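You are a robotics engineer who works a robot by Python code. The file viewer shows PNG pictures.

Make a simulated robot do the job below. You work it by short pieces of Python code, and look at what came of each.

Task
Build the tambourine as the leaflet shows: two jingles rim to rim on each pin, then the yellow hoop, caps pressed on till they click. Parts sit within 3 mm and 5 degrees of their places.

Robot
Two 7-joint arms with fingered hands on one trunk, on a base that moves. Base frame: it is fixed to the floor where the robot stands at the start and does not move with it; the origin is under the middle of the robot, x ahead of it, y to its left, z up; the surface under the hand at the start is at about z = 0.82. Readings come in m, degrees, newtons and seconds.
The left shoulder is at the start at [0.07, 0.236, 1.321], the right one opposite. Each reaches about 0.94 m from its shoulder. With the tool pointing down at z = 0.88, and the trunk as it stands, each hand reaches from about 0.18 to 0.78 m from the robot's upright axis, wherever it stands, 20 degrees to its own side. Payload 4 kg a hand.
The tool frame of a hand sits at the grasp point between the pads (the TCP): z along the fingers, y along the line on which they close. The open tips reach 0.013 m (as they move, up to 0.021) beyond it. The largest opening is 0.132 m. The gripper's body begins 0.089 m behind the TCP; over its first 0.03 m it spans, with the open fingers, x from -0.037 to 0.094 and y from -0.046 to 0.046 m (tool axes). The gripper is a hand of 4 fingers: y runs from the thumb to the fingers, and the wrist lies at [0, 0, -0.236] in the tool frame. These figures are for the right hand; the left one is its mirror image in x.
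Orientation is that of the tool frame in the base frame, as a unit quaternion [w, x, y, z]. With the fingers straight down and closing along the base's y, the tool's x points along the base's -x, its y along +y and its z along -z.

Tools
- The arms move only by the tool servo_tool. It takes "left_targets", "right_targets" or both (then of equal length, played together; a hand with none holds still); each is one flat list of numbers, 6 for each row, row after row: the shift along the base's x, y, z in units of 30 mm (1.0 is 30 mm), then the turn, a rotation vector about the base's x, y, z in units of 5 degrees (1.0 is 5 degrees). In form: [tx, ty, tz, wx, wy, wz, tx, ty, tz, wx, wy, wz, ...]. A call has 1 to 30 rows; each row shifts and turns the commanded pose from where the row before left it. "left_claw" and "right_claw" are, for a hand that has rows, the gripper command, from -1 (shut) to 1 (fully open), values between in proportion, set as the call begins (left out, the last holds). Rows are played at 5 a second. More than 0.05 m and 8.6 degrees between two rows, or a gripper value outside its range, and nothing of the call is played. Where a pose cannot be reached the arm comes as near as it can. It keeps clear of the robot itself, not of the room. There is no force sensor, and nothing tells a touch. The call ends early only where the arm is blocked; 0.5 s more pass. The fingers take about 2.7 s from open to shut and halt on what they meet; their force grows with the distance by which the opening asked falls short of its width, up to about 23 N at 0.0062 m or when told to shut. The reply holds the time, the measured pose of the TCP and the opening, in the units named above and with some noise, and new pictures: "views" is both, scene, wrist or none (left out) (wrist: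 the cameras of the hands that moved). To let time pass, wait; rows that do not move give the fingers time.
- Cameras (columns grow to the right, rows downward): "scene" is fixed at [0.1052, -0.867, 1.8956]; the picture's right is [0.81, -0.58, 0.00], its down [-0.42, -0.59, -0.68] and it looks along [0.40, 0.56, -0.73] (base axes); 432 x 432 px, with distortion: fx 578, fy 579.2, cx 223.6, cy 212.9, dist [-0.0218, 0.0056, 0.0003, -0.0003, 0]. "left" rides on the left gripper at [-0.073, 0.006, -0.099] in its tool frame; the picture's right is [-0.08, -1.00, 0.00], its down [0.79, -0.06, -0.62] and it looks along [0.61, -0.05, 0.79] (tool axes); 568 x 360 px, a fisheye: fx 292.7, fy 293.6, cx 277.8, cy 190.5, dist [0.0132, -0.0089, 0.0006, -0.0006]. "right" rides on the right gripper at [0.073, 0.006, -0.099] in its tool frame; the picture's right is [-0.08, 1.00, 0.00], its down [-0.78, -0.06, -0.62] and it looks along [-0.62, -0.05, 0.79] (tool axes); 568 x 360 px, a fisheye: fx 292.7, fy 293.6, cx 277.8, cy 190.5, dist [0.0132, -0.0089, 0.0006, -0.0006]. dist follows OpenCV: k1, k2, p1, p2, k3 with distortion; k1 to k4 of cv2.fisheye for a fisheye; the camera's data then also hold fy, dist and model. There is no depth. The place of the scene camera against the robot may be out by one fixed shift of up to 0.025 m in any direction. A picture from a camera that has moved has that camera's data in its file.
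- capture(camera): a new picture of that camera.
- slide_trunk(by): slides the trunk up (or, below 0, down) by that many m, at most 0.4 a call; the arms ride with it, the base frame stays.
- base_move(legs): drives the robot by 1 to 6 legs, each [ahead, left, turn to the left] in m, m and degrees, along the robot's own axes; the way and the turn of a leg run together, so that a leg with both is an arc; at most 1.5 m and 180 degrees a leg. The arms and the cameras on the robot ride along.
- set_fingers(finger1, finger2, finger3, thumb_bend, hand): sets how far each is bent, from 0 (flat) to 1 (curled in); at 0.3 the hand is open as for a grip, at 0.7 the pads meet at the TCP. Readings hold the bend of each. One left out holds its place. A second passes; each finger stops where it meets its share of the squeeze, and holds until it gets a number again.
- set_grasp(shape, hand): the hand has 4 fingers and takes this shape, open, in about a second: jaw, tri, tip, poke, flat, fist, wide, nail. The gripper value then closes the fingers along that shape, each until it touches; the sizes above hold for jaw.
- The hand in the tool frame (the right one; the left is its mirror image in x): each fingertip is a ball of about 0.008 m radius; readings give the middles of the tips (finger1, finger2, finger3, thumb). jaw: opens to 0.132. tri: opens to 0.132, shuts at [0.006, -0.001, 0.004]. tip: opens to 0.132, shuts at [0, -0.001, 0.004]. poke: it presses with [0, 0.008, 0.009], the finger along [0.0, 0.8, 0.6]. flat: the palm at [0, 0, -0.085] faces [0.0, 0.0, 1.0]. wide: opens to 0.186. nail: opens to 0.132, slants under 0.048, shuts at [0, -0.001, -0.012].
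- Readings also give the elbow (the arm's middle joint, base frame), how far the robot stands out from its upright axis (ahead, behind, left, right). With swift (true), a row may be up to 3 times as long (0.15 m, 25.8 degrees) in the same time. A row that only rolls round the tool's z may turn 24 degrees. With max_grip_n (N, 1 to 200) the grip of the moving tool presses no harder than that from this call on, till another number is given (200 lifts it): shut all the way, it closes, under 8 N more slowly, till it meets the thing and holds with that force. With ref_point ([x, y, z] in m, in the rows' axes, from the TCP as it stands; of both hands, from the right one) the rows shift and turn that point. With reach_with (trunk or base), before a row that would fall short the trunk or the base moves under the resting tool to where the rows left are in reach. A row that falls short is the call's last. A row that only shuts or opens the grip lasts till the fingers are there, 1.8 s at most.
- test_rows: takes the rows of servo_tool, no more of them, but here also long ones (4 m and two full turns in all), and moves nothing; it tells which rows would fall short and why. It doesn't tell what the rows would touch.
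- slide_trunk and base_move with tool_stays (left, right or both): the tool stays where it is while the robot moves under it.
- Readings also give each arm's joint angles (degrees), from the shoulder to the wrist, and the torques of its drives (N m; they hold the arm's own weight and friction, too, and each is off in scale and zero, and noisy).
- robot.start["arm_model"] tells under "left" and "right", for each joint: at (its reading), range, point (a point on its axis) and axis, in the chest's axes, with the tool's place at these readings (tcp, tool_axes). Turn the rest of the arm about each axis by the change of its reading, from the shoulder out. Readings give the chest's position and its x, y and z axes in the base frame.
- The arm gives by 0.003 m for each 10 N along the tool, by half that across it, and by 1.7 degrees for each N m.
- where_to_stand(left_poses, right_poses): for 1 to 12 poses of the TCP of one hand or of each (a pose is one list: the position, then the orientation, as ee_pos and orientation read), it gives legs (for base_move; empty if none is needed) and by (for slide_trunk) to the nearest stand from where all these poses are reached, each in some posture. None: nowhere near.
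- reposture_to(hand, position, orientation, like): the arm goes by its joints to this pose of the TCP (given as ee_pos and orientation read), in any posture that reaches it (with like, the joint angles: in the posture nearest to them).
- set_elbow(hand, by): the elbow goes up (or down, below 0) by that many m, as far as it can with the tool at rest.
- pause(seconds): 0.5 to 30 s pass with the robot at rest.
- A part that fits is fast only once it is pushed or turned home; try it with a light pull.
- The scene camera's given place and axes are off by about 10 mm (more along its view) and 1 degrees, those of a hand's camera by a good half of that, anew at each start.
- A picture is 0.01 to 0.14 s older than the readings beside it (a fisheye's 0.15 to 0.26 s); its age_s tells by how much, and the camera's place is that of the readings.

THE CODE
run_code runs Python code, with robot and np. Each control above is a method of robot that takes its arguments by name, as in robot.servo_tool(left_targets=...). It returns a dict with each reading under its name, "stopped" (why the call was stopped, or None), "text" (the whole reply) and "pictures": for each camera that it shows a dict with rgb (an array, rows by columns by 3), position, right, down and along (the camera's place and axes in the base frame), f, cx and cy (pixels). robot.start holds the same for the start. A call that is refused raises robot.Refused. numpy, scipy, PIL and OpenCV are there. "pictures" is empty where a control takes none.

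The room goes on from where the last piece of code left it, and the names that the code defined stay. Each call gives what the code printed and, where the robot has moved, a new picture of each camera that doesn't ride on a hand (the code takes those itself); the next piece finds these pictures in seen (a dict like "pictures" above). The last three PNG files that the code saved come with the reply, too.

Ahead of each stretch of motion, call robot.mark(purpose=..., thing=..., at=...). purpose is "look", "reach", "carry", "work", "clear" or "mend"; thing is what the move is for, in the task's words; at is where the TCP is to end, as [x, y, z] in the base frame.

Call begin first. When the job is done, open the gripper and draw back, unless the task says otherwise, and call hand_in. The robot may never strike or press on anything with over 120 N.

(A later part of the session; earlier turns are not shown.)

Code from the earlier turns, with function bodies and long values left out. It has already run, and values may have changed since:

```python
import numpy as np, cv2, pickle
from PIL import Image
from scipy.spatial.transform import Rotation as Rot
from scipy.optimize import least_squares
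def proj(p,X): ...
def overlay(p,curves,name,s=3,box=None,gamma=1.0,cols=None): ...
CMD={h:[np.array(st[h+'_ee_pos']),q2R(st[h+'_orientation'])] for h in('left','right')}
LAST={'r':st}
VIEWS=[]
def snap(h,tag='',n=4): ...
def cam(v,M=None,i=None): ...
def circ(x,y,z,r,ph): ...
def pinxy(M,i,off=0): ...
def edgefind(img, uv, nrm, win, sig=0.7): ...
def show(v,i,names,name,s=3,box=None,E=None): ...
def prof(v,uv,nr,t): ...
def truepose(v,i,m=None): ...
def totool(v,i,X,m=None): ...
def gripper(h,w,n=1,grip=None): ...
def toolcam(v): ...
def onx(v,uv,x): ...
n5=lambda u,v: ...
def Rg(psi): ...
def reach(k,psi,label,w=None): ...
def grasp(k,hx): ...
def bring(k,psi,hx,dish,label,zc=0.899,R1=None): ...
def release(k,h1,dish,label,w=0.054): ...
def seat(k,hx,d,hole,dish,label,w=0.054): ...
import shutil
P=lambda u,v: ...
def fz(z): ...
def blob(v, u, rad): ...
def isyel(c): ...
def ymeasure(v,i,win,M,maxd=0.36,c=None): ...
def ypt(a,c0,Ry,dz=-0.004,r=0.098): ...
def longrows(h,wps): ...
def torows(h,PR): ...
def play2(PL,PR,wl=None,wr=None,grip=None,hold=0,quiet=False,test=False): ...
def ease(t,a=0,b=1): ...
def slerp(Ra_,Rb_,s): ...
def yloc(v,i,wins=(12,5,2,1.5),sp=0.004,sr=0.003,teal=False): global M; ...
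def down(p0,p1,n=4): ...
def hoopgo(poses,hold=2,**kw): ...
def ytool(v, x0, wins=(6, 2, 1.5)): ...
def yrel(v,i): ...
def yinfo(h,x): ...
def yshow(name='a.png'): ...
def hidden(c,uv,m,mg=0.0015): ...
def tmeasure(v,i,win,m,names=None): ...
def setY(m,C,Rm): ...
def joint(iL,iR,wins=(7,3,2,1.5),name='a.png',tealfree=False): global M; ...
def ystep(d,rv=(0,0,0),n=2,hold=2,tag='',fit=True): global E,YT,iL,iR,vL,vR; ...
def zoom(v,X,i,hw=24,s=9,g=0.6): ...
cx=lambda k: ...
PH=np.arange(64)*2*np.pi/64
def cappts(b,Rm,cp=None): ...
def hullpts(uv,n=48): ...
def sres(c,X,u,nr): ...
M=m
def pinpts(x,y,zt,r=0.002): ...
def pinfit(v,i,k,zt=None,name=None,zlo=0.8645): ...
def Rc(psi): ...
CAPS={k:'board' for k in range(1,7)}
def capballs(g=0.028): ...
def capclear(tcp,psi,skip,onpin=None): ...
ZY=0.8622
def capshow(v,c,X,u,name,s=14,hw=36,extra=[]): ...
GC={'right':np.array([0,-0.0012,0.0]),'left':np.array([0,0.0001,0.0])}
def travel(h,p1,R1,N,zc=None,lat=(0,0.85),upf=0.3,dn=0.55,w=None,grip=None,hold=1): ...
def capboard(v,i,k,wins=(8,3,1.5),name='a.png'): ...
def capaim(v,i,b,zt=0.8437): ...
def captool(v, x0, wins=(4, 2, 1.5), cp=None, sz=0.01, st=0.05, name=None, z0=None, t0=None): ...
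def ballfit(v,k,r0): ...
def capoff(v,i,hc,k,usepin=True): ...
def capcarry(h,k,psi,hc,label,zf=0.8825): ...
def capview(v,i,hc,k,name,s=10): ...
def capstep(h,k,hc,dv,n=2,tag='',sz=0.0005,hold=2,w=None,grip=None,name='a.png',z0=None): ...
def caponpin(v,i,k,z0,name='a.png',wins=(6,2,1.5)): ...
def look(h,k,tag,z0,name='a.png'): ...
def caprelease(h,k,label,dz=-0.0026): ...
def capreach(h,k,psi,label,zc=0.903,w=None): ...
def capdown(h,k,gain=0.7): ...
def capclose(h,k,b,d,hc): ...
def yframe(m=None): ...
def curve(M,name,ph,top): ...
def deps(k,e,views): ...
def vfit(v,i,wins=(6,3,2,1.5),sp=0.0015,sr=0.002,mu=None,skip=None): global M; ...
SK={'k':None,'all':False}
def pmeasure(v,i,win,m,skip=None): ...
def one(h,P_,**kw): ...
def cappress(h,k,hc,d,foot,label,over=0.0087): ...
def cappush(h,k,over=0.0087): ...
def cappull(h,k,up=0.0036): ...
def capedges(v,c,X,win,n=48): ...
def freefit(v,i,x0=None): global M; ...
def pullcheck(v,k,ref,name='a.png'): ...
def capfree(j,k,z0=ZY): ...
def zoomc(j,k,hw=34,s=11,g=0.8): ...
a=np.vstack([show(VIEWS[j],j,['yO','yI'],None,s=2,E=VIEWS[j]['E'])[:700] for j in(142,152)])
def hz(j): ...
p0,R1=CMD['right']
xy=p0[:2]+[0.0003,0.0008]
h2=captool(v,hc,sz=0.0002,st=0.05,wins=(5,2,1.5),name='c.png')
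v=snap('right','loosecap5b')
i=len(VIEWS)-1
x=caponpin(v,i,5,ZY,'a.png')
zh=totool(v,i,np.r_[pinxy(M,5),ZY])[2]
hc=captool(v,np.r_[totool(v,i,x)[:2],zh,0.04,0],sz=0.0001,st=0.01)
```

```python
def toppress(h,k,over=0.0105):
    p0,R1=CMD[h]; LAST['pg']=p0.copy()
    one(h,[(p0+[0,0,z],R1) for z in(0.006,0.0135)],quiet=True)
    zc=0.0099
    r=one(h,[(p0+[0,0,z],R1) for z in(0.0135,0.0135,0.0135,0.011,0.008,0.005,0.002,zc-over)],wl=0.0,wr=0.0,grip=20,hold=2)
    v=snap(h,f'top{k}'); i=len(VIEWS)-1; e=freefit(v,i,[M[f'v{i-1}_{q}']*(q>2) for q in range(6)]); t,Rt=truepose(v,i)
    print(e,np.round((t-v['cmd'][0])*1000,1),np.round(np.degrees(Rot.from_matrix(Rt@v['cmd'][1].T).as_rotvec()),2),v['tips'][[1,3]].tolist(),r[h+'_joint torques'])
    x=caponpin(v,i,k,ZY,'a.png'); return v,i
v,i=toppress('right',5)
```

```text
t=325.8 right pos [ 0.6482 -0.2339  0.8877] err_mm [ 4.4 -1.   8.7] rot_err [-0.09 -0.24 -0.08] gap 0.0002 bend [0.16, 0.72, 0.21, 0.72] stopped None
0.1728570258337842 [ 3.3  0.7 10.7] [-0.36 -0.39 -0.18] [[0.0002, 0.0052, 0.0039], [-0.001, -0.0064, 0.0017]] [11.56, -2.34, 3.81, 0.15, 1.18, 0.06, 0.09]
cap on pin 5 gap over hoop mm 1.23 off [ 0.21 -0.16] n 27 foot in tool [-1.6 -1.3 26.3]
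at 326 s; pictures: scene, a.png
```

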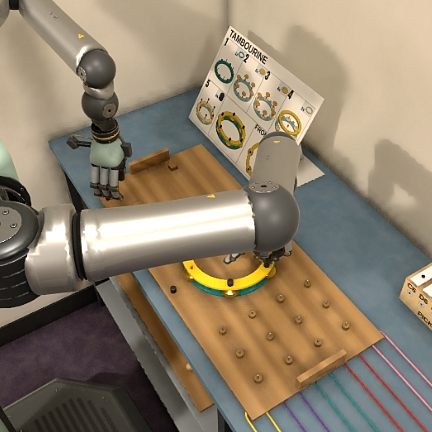

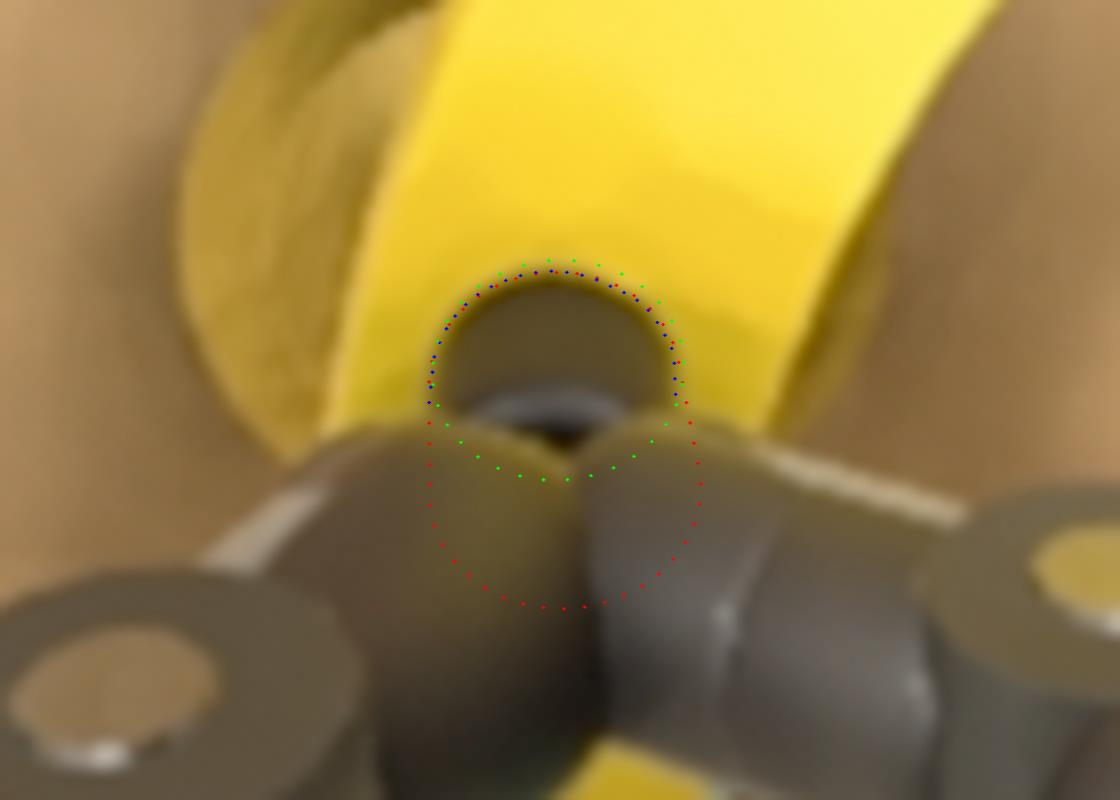

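```python
def toppull(h,k,dxy=(0,0)):
    R1=CMD[h][1]; pg=LAST['pg']+[dxy[0],dxy[1],0]
    one(h,[(pg+[0,0,z],R1) for z in(0.007,0.0135)],quiet=True)
    one(h,[(pg+[0,0,z],R1) for z in(0.0135,0.0135,0.0135,0.011,0.005,-0.0008)],wl=0.024,wr=0.024,grip=6,hold=1,quiet=True)
    r=gripper(h,0.004,n=5,grip=6)
    v=snap(h,f'regrip{k}'); i=len(VIEWS)-1
    for q in range(6): M[f'v{i}_{q}']=M[f'v{i-2}_{q}']*(q>2)
    p0=CMD[h][0]; r=one(h,[(p0+[0,0,z],R1) for z in(0.0012,0.0026,0.004)],hold=2)
    w=snap(h,f'pullcap{k}'); print(r[h+'_joint torques']); return pullcheck(w,k,(v,i))
lift,gap=toppull('right',5)
```

```text
t=330.7 right pos [ 0.6459 -0.2324  0.8769] err_mm [ 2.1  0.5 -1.9] rot_err [-0.01  0.16 -0.08] gap 0.0101 bend [0.16, 0.67, 0.2, 0.67] stopped None
t=331.8 right pos [ 0.6467 -0.2333  0.8794] err_mm [ 2.9 -0.4 -3.4] rot_err [-0.01  0.16 -0.08] gap 0.0094 bend [0.16, 0.67, 0.23, 0.67] stopped None
[22.56, 0.03, 8.31, -1.32, -0.17, -0.07, 0.08]
cap on pin 5 gap over hoop mm 0.79 off [ 0.22 -0.01] n 40 foot in tool [-2.  -1.4 16. ]
   regrip5 res 0.19 [('yP0', 12)] near z 16.8 far z 23.7 rel pose-cmd [2.9 0.8 0.3] rot [-0.25  0.12  0.03]
cap on pin 5 gap over hoop mm 0.8 off [ 0.22 -0.01] n 41 foot in tool [-2.  -1.1 16.6]
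   pullcap5 res 0.17 [('yP0', 13)] near z 17.4 far z 27.6 rel pose-cmd [ 3.2  0.3 -3.1] rot [0.64 0.5  0.18]
side lifted mm 3.3 cap gap mm [np.float64(0.79), np.float64(0.8)]
at 332 s; pictures: scene, a.png
```

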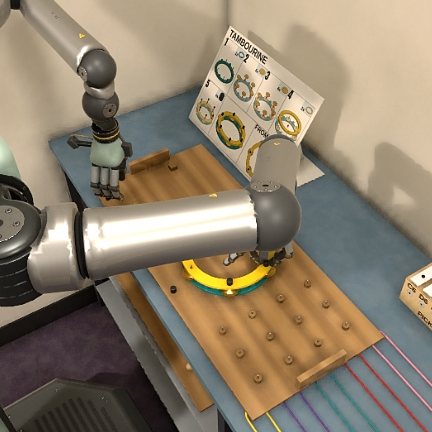

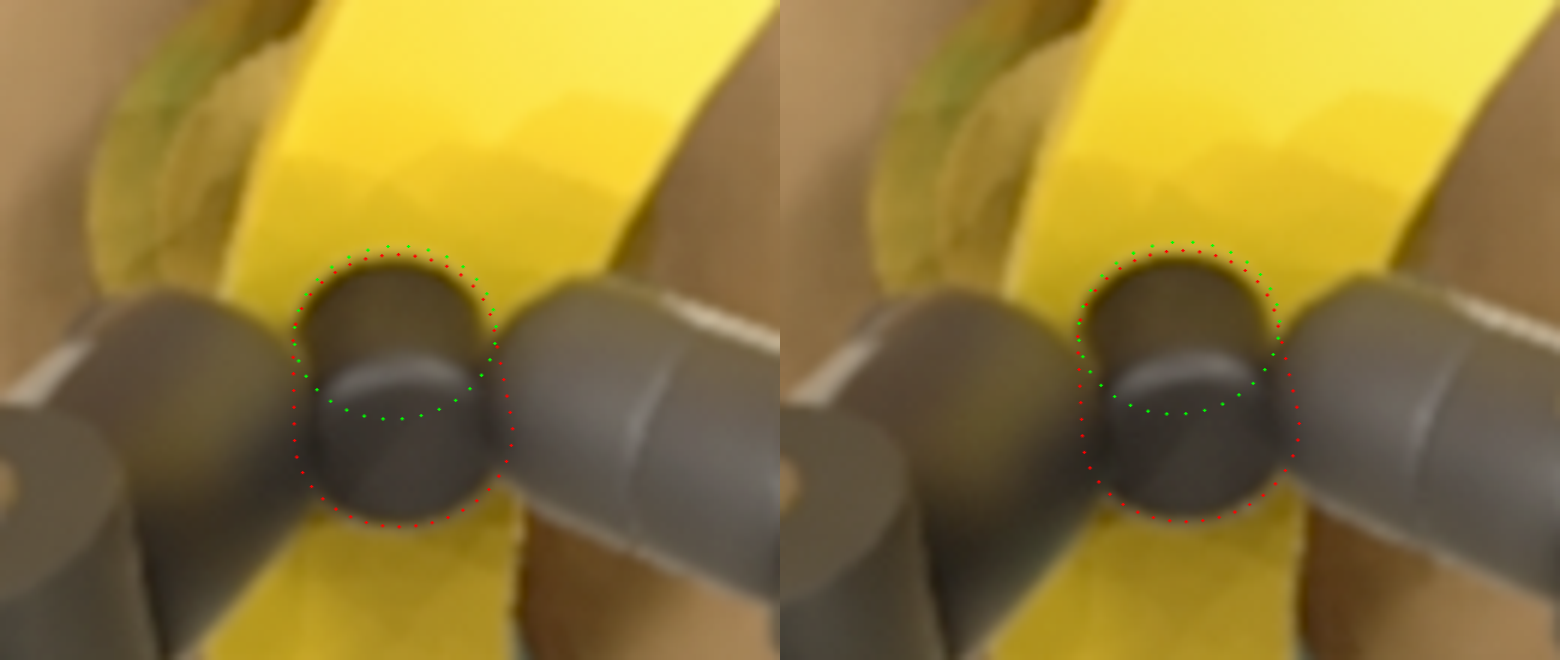

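```python
SK.update(k=5,all=True)
v,i,x=caprelease('right',5,'cap 2',dz=-0.0036); CAPS[5]='on'; SK.update(k=None,all=False); shutil.copy('a.png','c.png')
print([(p,)+capclear(np.array([M['c4x'],M['c4y'],0.8455]),p,4) for p in(20,25,30,35,40)])
v,i,b,d,hc=capreach('right',4,30,'cap 3')
```

```text
t=334.2 right pos [ 0.6453 -0.2316  0.8771] err_mm [ 1.5  1.3 -2.1] rot_err [-0.01  0.16 -0.08] gap 0.0257 bend [0.03, 0.62, 0.03, 0.62] stopped None
view 158 relcap5 n 174 [('yP0', 12)] res 0.21 dv [-0.1  1.5 -2.4  2.5 -0.9 -0.5] true-cmd [2.9 0.8 0.2] z 0.8793 hoop 0.6043 -0.1433 -3.44
cap on pin 5 gap over hoop mm 0.55 off [ 0.36 -0.01] n 64 foot in tool [-2.  -1.3 16.5]
   tips [[-0.0001, 0.0215, 0.0059], [-0.0006, -0.0239, 0.004]] torques [21.08, 0.13, 7.63, -0.65, -0.13, -0.03, 0.09]
[(20, np.float64(25.6), 'hoop'), (25, np.float64(21.6), 'hoop'), (30, np.float64(17.6), 'hoop'), (35, np.float64(13.7), 'hoop'), (40, np.float64(9.8), 'hoop')]
clear (np.float64(21.1), 'hoop')
t=337.6 right pos [ 0.4472 -0.1471  0.8609] err_mm [ 1.7  1.1 -1.4] rot_err [-0.1   0.19  0.02] gap 0.0257 bend [0.01, 0.62, 0.01, 0.62] stopped None
view 159 hoverc4 n 181 [('yP2', 14), ('yP3', 10), ('yP4', 8)] res 0.25 dv [ 2.   0.  -0.8  1.8 -0.2 -0.5] true-cmd [ 1.8 -0.1  0. ] z 0.8623 hoop 0.6043 -0.1434 -3.49
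cap 4 [ 0.45   -0.1475  0.0069] n 48 res 0.07 foot in tool [-2.97 -1.94 33.3 ] neck [-2.93 -1.53 23.11]
aim [  1.   1. -16.]
t=338.9 right pos [ 0.4484 -0.1464  0.8447] err_mm [ 2.2  1.1 -1.6] rot_err [-0.1   0.19  0.02] gap 0.0259 bend [0.01, 0.62, 0.01, 0.62] stopped None
view 160 atc4 n 137 [('yP3', 9), ('yP4', 21)] res 0.41 dv [ 0.1  0.3 -1.7  4.3  4.   3.9] true-cmd [2.  0.5 1.1] z 0.8474 hoop 0.6043 -0.1433 -3.48
cap 4 [ 0.45   -0.147   0.0069] n 41 res 0.09 foot in tool [-1.77 -1.72 18.31] neck [-1.69 -1.25  8.12]
aim [ 0.1  0.2 -1.1] [[-0.0001, 0.0215, 0.0059], [-0.0006, -0.0239, 0.004]]
cap in tool: foot [-1.95 -1.7  18.65] tilt [2.3 0. ] n 54 res 0.07
at 339 s; pictures: scene, c.png, a.png
```

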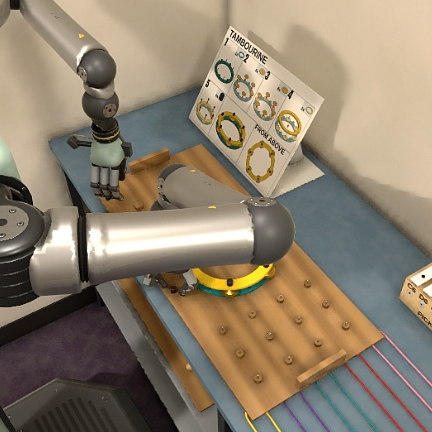

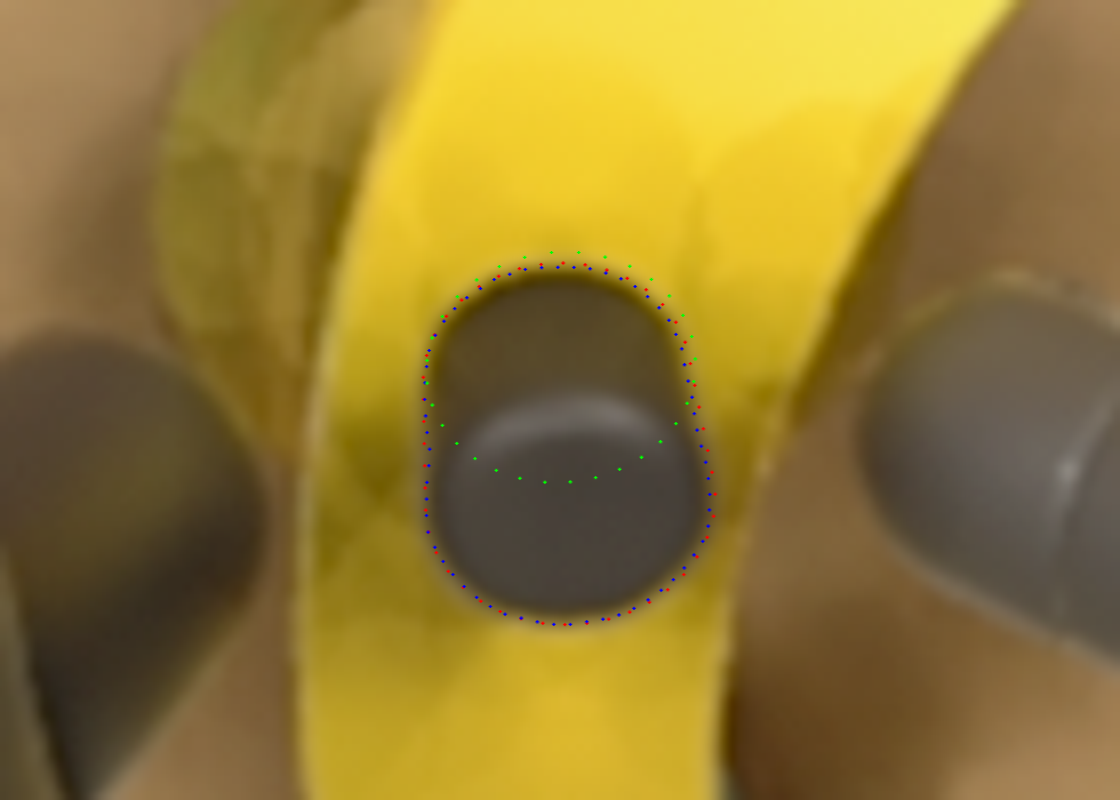

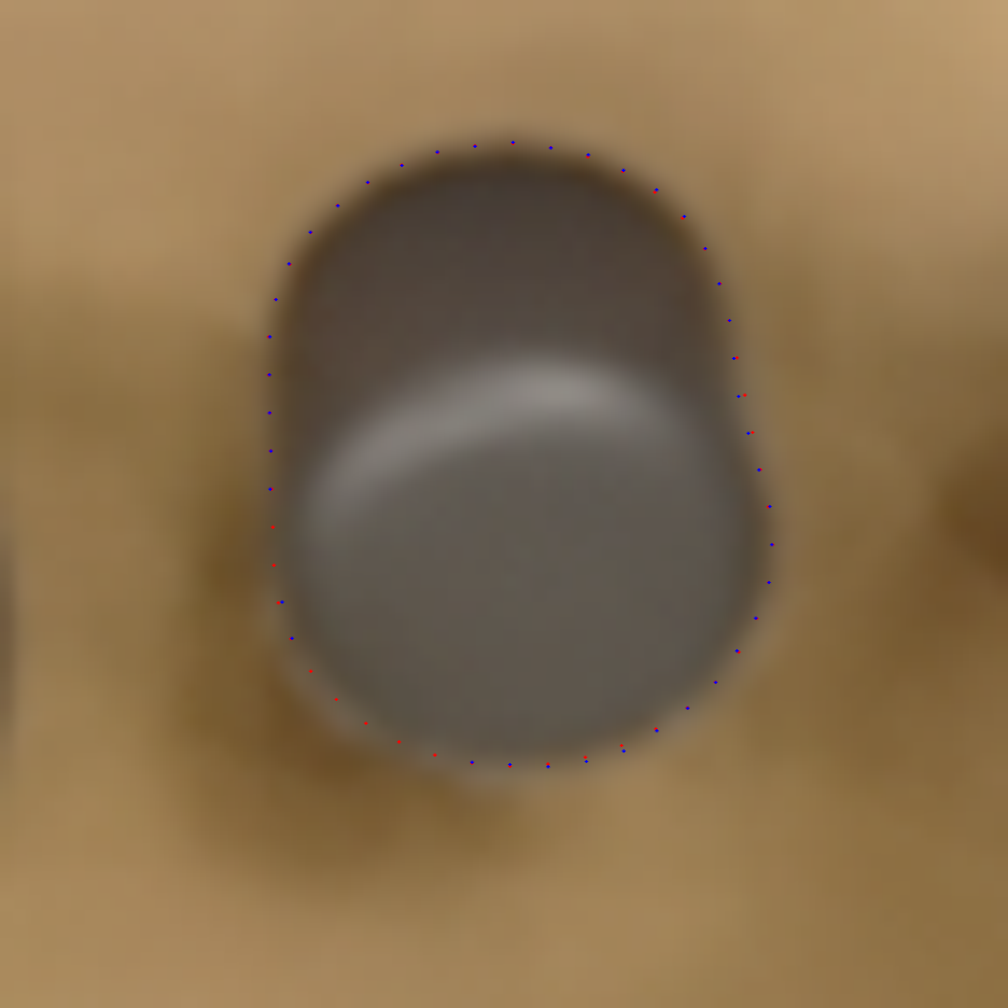

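```python
def holefit(v,i,k,amax=105):
    # the hole's own rim against the model
    c=cam(v,M,i); o=pinxy(M,k); x=np.zeros(2); a0=np.arctan2(*(c['position'][:2]-o)[::-1]); ph=a0+np.radians(np.linspace(-amax,amax,25)); a=v['rgb'].astype(float); f_=v.setdefault('FP',-(a[...,0]-a[...,2]))
    g=lambda x,ph:proj(c,circ(*(o+x),ZY,0.00315,ph))
    for win in(3,1.5):
        uv=g(x,ph); tg=g(x,ph+1e-3)-uv; nr=np.c_[tg[:,1],-tg[:,0]]; nr/=np.linalg.norm(nr,axis=1)[:,None]; nr*=np.sign((nr*(uv-proj(c,[*(o+x),ZY]))).sum(1))[:,None]
        d,gr=edgefind(f_,uv,nr,win); u=uv+d[:,None]*nr; pr_=prof(v,u,nr,np.array([-1.2,2.2])); ok=(gr>8)&isyel(pr_[:,1])
        if ok.sum()<5: print('hole not seen'); return np.zeros(2)
        x=least_squares(lambda x:np.r_[((g(x,ph[ok])-u[ok])*nr[ok]).sum(1)/0.3,x/0.001],x,loss='soft_l1',x_scale=1e-3).x
    print('hole off model mm',np.round(x*1000,2),'n',ok.sum()); return x
print('check on 141,151,130'); 
for j,k in((141,5),(151,5)): freefit(VIEWS[j],j,[M[f'v{j}_{q}'] for q in range(6)]); holefit(VIEWS[j],j,k)
hc=capclose('right',4,b,d,hc); shutil.copy('a.png','c.png')
SK.update(k=0,all=False)
v,i,hc,d,foot=capcarry('right',0,78,hc,'cap 3'); hb=holefit(v,i,0)
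```

```text
check on 141,151,130
hole off model mm [0.36 0.4 ] n 25
hole off model mm [0.36 0.39] n 25
t=341.5 right pos [ 0.4488 -0.1462  0.8444] err_mm [ 2.6  1.2 -1.2] rot_err [-0.1   0.19  0.02] gap 0.0072 bend [0.13, 0.67, 0.14, 0.67] stopped None
view 161 gripc4 n 154 [('yP3', 7), ('yP4', 32), ('yP5', 9)] res 0.39 dv [ 0.5  0.3 -1.7  4.7  2.   2.5] true-cmd [2.4 0.8 1.5] z 0.847 hoop 0.6043 -0.1432 -3.41
cap in tool: foot [-2.07 -2.08 18.15] tilt [ 2.2 -3.5] n 28 res 0.09
Traceback (most recent call last):
  File "code146", line 13, in <module>
    hc=capclose('right',4,b,d,hc); shutil.copy('a.png','c.png')
  File "code124", line 22, in capclose
    assert 0.009<r[h+'_finger_gap']<0.0145 and abs(hc[0])<0.003
           ^^^^^^^^^^^^^^^^^^^^^^^^^^^^^^^^^^^^^^^^^^^^^^^^^^^^
AssertionError
at 342 s; pictures: scene, a.png
```

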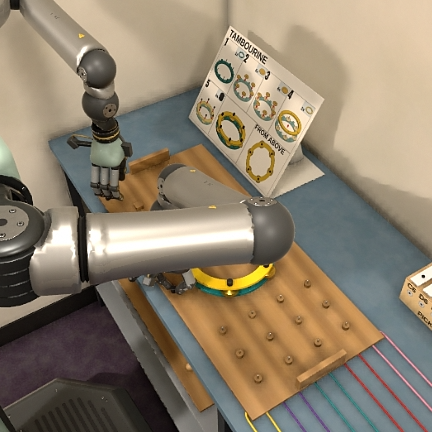

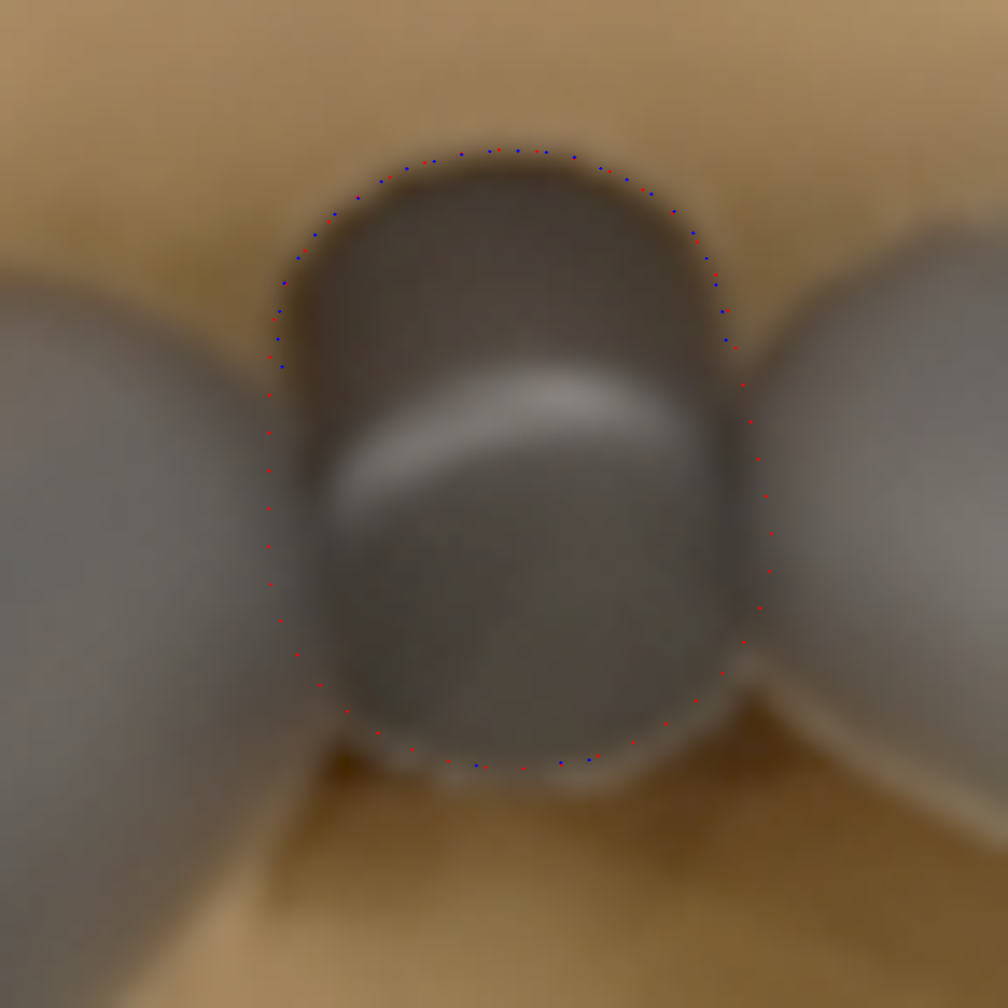

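```python
hc=LAST['hc']; print(VIEWS[-1]['tips'])
SK.update(k=0,all=False)
v,i,hc,d,foot=capcarry('right',0,78,hc,'cap 3'); hb=holefit(v,i,0)
```

```text
[[ 0.0228  0.092  -0.0046]
 [-0.0001  0.0116  0.0056]
 [-0.0232  0.0913 -0.0037]
 [-0.0003 -0.0153  0.0045]]
clear at pin (np.float64(48.3), 'j1')
t=346.3 right pos [ 0.7016 -0.1516  0.8979] err_mm [ 2.2 -0.6 -2.8] rot_err [ 0.01  0.06 -0.18] gap 0.0069 bend [0.13, 0.67, 0.14, 0.68] stopped None
view 162 hover_cap0 n 128 [('yP0', 12), ('yP2', 8)] res 0.2 dv [ 1.3  2.2 -1.8  1.2 -2.  -0.4] true-cmd [3.4 0.  0.7] z 0.9014 hoop 0.6043 -0.1432 -3.01
cap in tool: foot [-1.96 -1.89 18.32] tilt [ 2.8 -0.7] n 43 res 0.13
pin-foot mm [-2.08  0.89] foot z 0.883 lean [-0.8 -0.5]
pin seen off model mm [ 0.5  -0.21] 8
hole off model mm [-0.03 -0.04] n 25
at 346 s; pictures: scene, a.png, b.png
```

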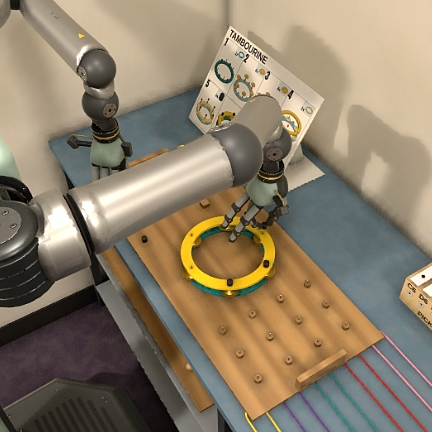

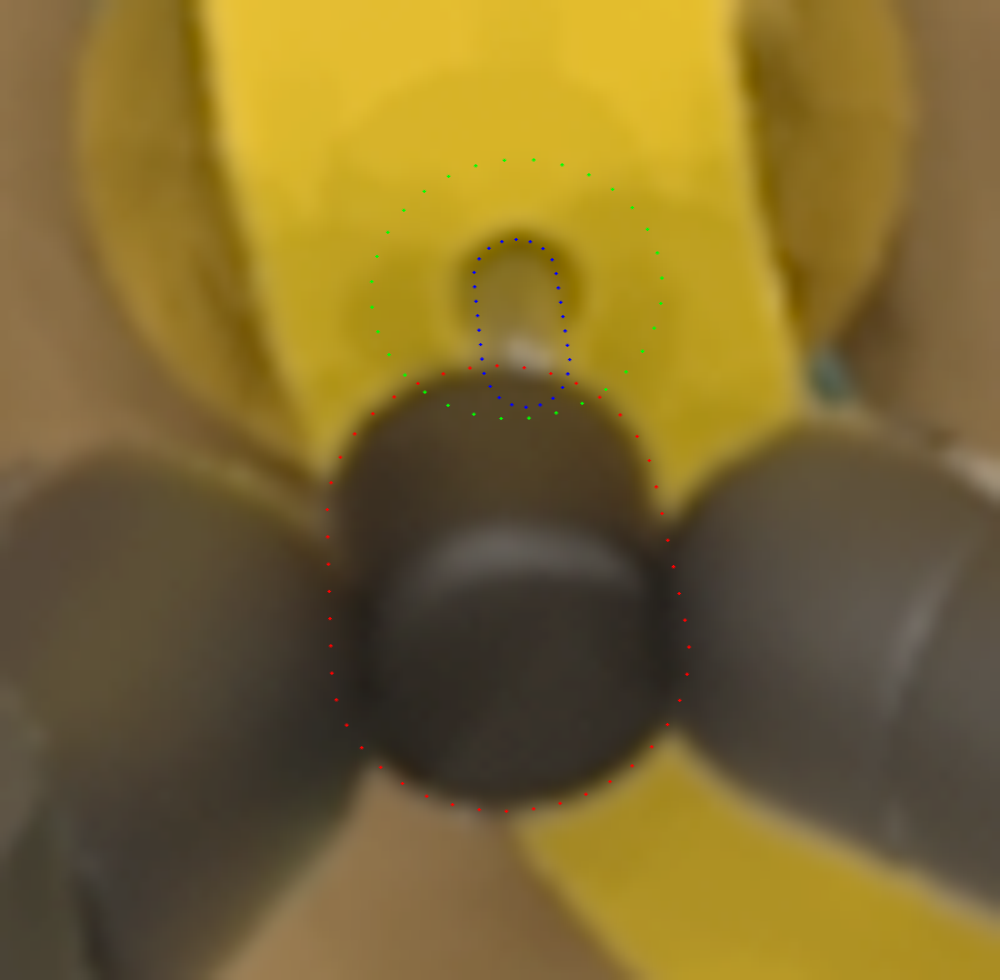

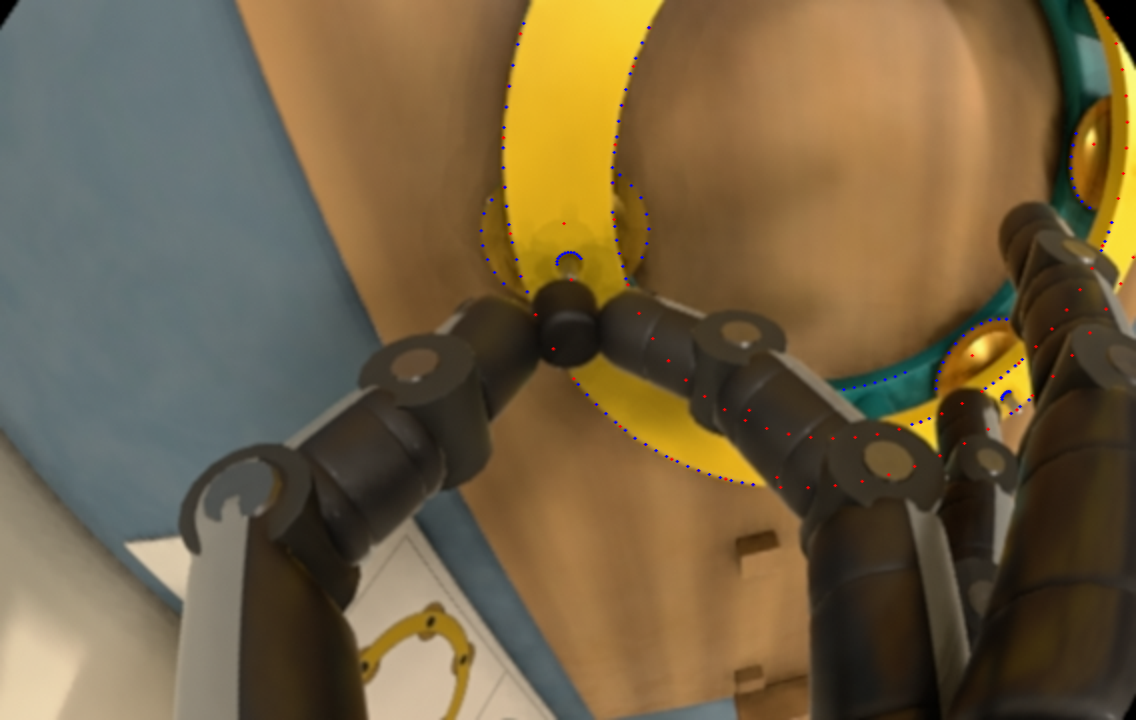

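```python
SK.update(k=0,all=True)
v,i,hc,d,foot=capstep('right',0,hc,[-0.0013,0.0006,0.8745-foot[2]],tag='tipcap0',sz=0.0002); hb=holefit(v,i,0,45); print(np.round((d+hb)*1000,2))
```

```text
t=347.1 right pos [ 0.7005 -0.1515  0.8897] err_mm [ 2.4 -1.1 -2.5] rot_err [ 0.01  0.06 -0.18] gap 0.0069 bend [0.13, 0.67, 0.14, 0.68] stopped None
view 163 tipcap0 n 114 [('yP1', 6), ('yP2', 9)] res 0.18 dv [ 1.6  1.8 -1.9  2.5 -1.6 -1.2] true-cmd [ 2.6 -0.6  0.3] z 0.8925 hoop 0.6043 -0.1433 -3.01
cap in tool: foot [-1.85 -1.98 18.34] tilt [3.3 0.5] n 39 res 0.1
pin-foot mm [-0.09  1.08] foot z 0.8741 lean [-1.  1.]
   tips [[-0.0001, 0.0116, 0.0056], [-0.0003, -0.0153, 0.0045]] torques [23.3, 0.19, 6.03, -2.48, -0.17, -0.07, 0.13]
hole off model mm [0.11 0.2 ] n 25
[0.02 1.28]
at 347 s; pictures: scene, a.png
```

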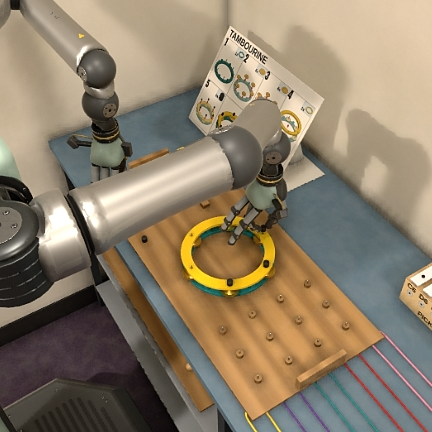

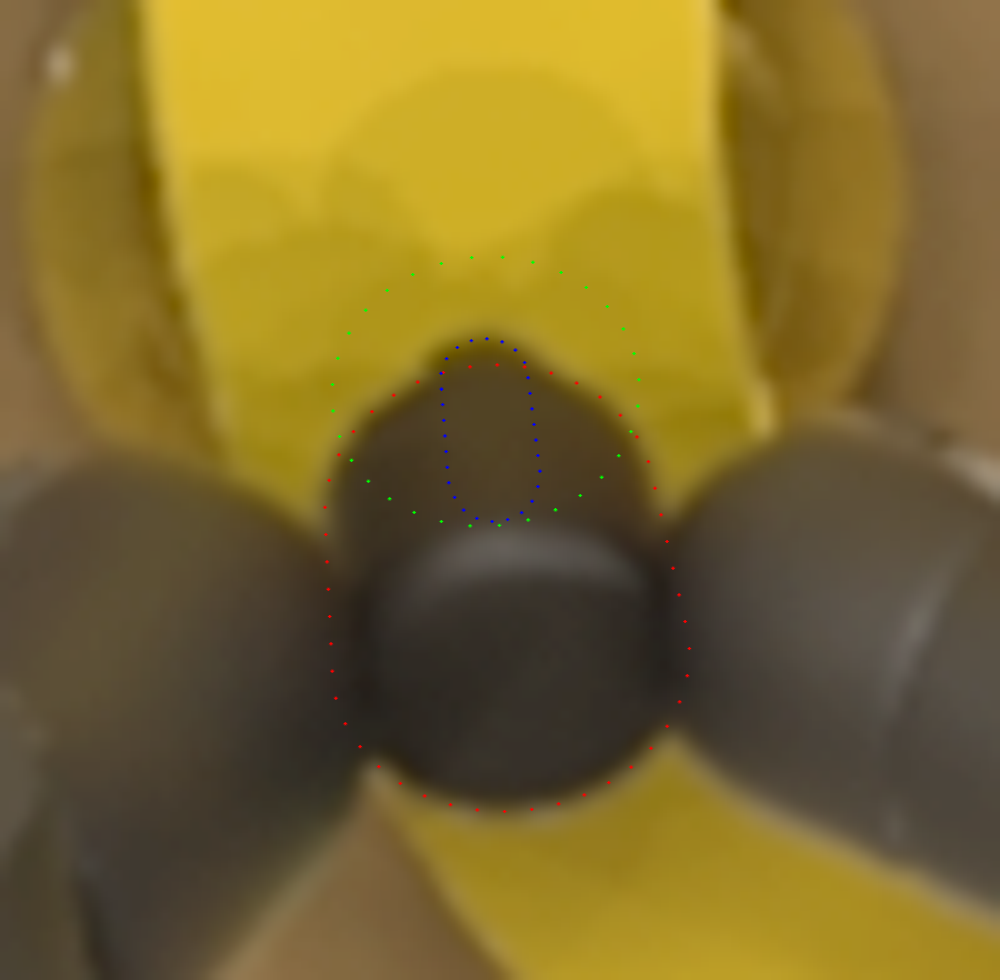

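```python
def capplace(h,k,hc,d,foot,label):
    p0,R1=CMD[h]; xy=p0[:2]+d; zs=p0[2]-(foot[2]-ZY)+0.0004; SK.update(k=k,all=True); j=len(VIEWS)-1
    robot.mark(purpose='work',thing=label,at=[float(xy[0]),float(xy[1]),float(zs)])
    one(h,[(np.r_[xy,z],R1) for z in(p0[2]-0.0005,p0[2]-0.0022,p0[2]-0.005,(p0[2]-0.005+zs)/2,zs)],hold=2)
    v=snap(h,f'oncap{k}'); i=len(VIEWS)-1; e=freefit(v,i,[M[f'v{j}_{q}'] for q in range(6)]); h2=captool(v,hc,sz=0.0002,st=0.05,wins=(5,2,1.5),name='c.png'); hole=totool(v,i,np.r_[pinxy(M,k),ZY]); print('hole in tool',np.round(hole*1000,1))
    assert np.linalg.norm(h2[:2]-hc[:2])<0.0018 and np.abs(h2[3:]-hc[3:]).max()<0.15,'cap shifted in the fingers'
    gripper(h,0.022,n=1)
    v=snap(h,f'loosecap{k}'); i=len(VIEWS)-1; e=freefit(v,i,[M[f'v{i-1}_{q}'] for q in range(6)]); x=caponpin(v,i,k,ZY,'b.png'); f=totool(v,i,x); LAST['f']=f
    assert x[2]-ZY<0.0025 and np.linalg.norm(f[:2]-GC[h][:2])<0.002,'look first'
    return toppress(h,k)
v,i=capplace('right',0,hc,np.array([0,0.0012]),foot,'cap 3')
```

```text
t=348.6 right pos [ 0.7008 -0.148   0.8784] err_mm [ 2.7  1.2 -2.3] rot_err [-0.16  0.08 -0.18] gap 0.0069 bend [0.13, 0.67, 0.14, 0.68] stopped None
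cap in tool: foot [-1.12 -2.06 18.3 ] tilt [3.5 2.1] n 42 res 0.06
hole in tool [-0.5 -1.9 19.2]
t=350.1 right pos [ 0.7008 -0.1477  0.8785] err_mm [ 2.7  1.5 -2.2] rot_err [ 0.01  0.06 -0.18] gap 0.0226 bend [0.0, 0.63, 0.0, 0.63] stopped None
cap on pin 0 gap over hoop mm 0.67 off [ 0.03 -0.04] n 64 foot in tool [-0.7 -2.  18.8]
t=354.3 right pos [ 0.7009 -0.1492  0.8878] err_mm [ 2.8 -0.   7.7] rot_err [ 0.06 -0.19 -0.34] gap 0.0 bend [0.27, 0.72, 0.26, 0.71] stopped None
0.220497759335884 [2.1 1.1 9.2] [-0.13 -0.29  0.15] [[0.0002, 0.0027, 0.0043], [0.0012, -0.008, 0.0029]] [13.84, -0.42, 3.05, -1.77, 0.77, -0.47, 0.1]
cap on pin 0 gap over hoop mm 0.9 off [0.09 0.03] n 31 foot in tool [-0.1 -3.2 26.1]
at 354 s; pictures: scene, c.png, b.png, a.png
```

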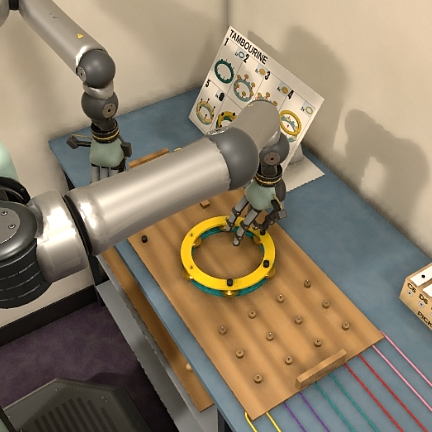

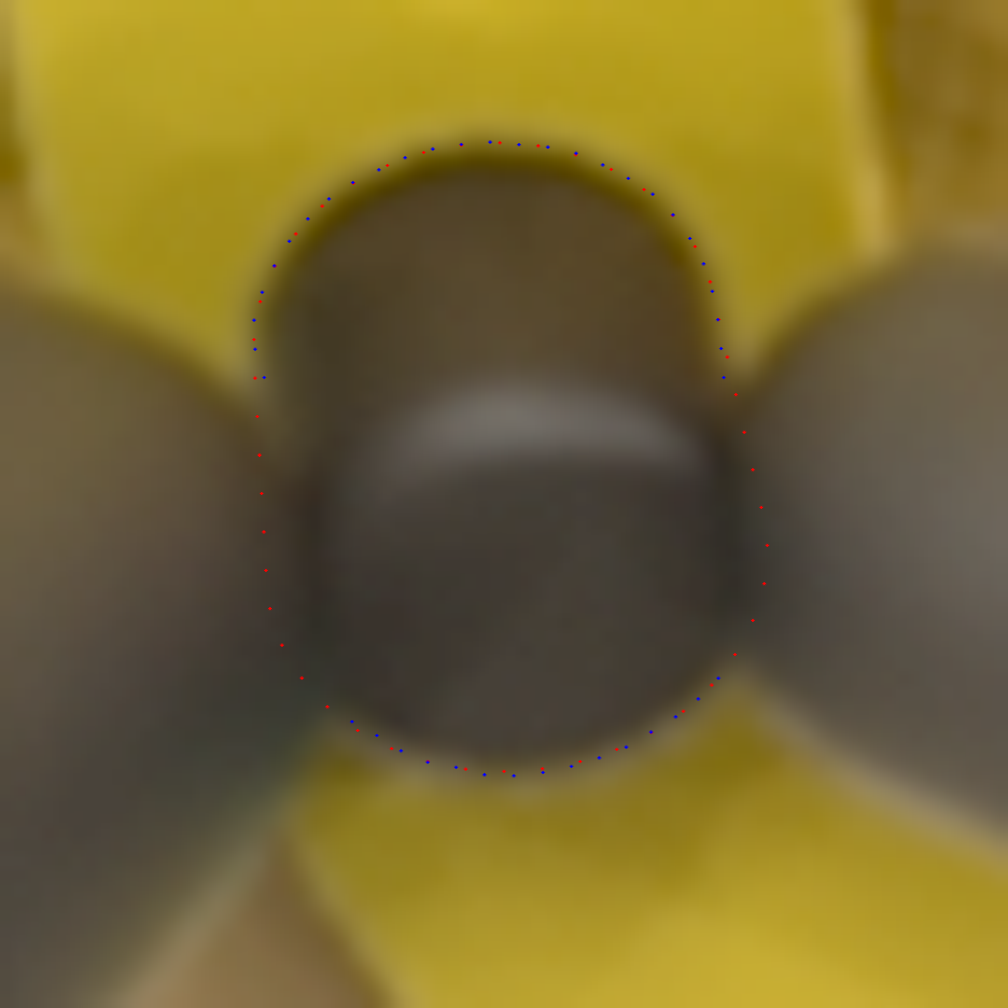

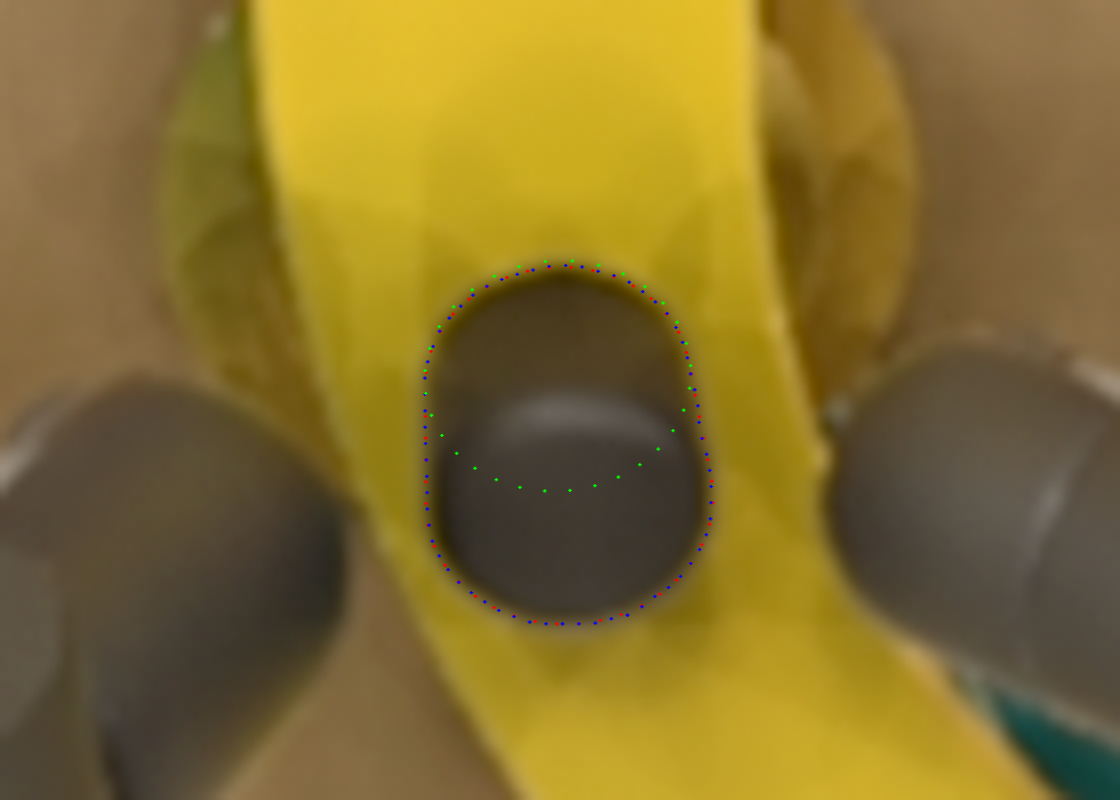

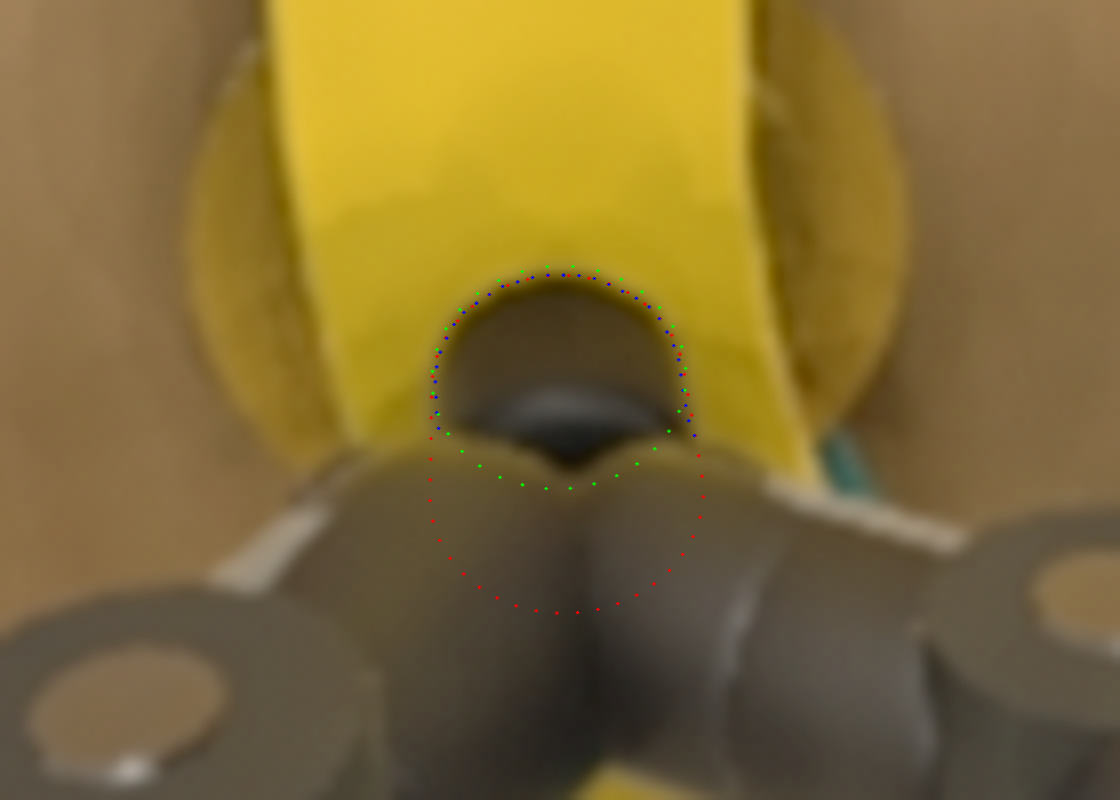

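```python
def checkcap(h,k):
    f=LAST['f']; R1=CMD[h][1]; e=R1@np.r_[f[:2]-GC[h][:2],0]*0.7; LAST['pg']=LAST['pg']-[0,0,np.clip(f[2]-0.0177,-0.001,0.002)]
    return toppull(h,k,e[:2])
lift,gap=checkcap('right',0)
```

```text
t=359.4 right pos [ 0.7006 -0.1496  0.8765] err_mm [ 2.   0.2 -2.3] rot_err [-0.08 -0.01 -0.18] gap 0.0115 bend [0.24, 0.68, 0.24, 0.66] stopped None
t=360.5 right pos [ 0.7003 -0.1498  0.8805] err_mm [ 1.7  0.  -2.3] rot_err [ 0.01  0.06 -0.18] gap 0.0111 bend [0.26, 0.68, 0.25, 0.67] stopped None
[25.06, -0.18, 6.42, -3.27, -0.08, -0.06, 0.08]
cap on pin 0 gap over hoop mm 0.25 off [0.13 0.17] n 42 foot in tool [-1.1 -2.  16.9]
   regrip0 res 0.24 [('yP1', 9)] near z 17.2 far z 25.0 rel pose-cmd [2.4 0.9 0.6] rot [-0.38  0.03  0.23]
cap on pin 0 gap over hoop mm -0.63 off [0.15 0.08] n 43 foot in tool [-1.7 -1.8 19. ]
   pullcap0 res 0.17 [('yP1', 8)] near z 18.4 far z 27.8 rel pose-cmd [ 2.7  0.1 -2.2] rot [-0.28  0.5  -0.03]
side lifted mm 1.6 cap gap mm [np.float64(0.25), np.float64(-0.63)]
at 361 s; pictures: scene, a.png
```

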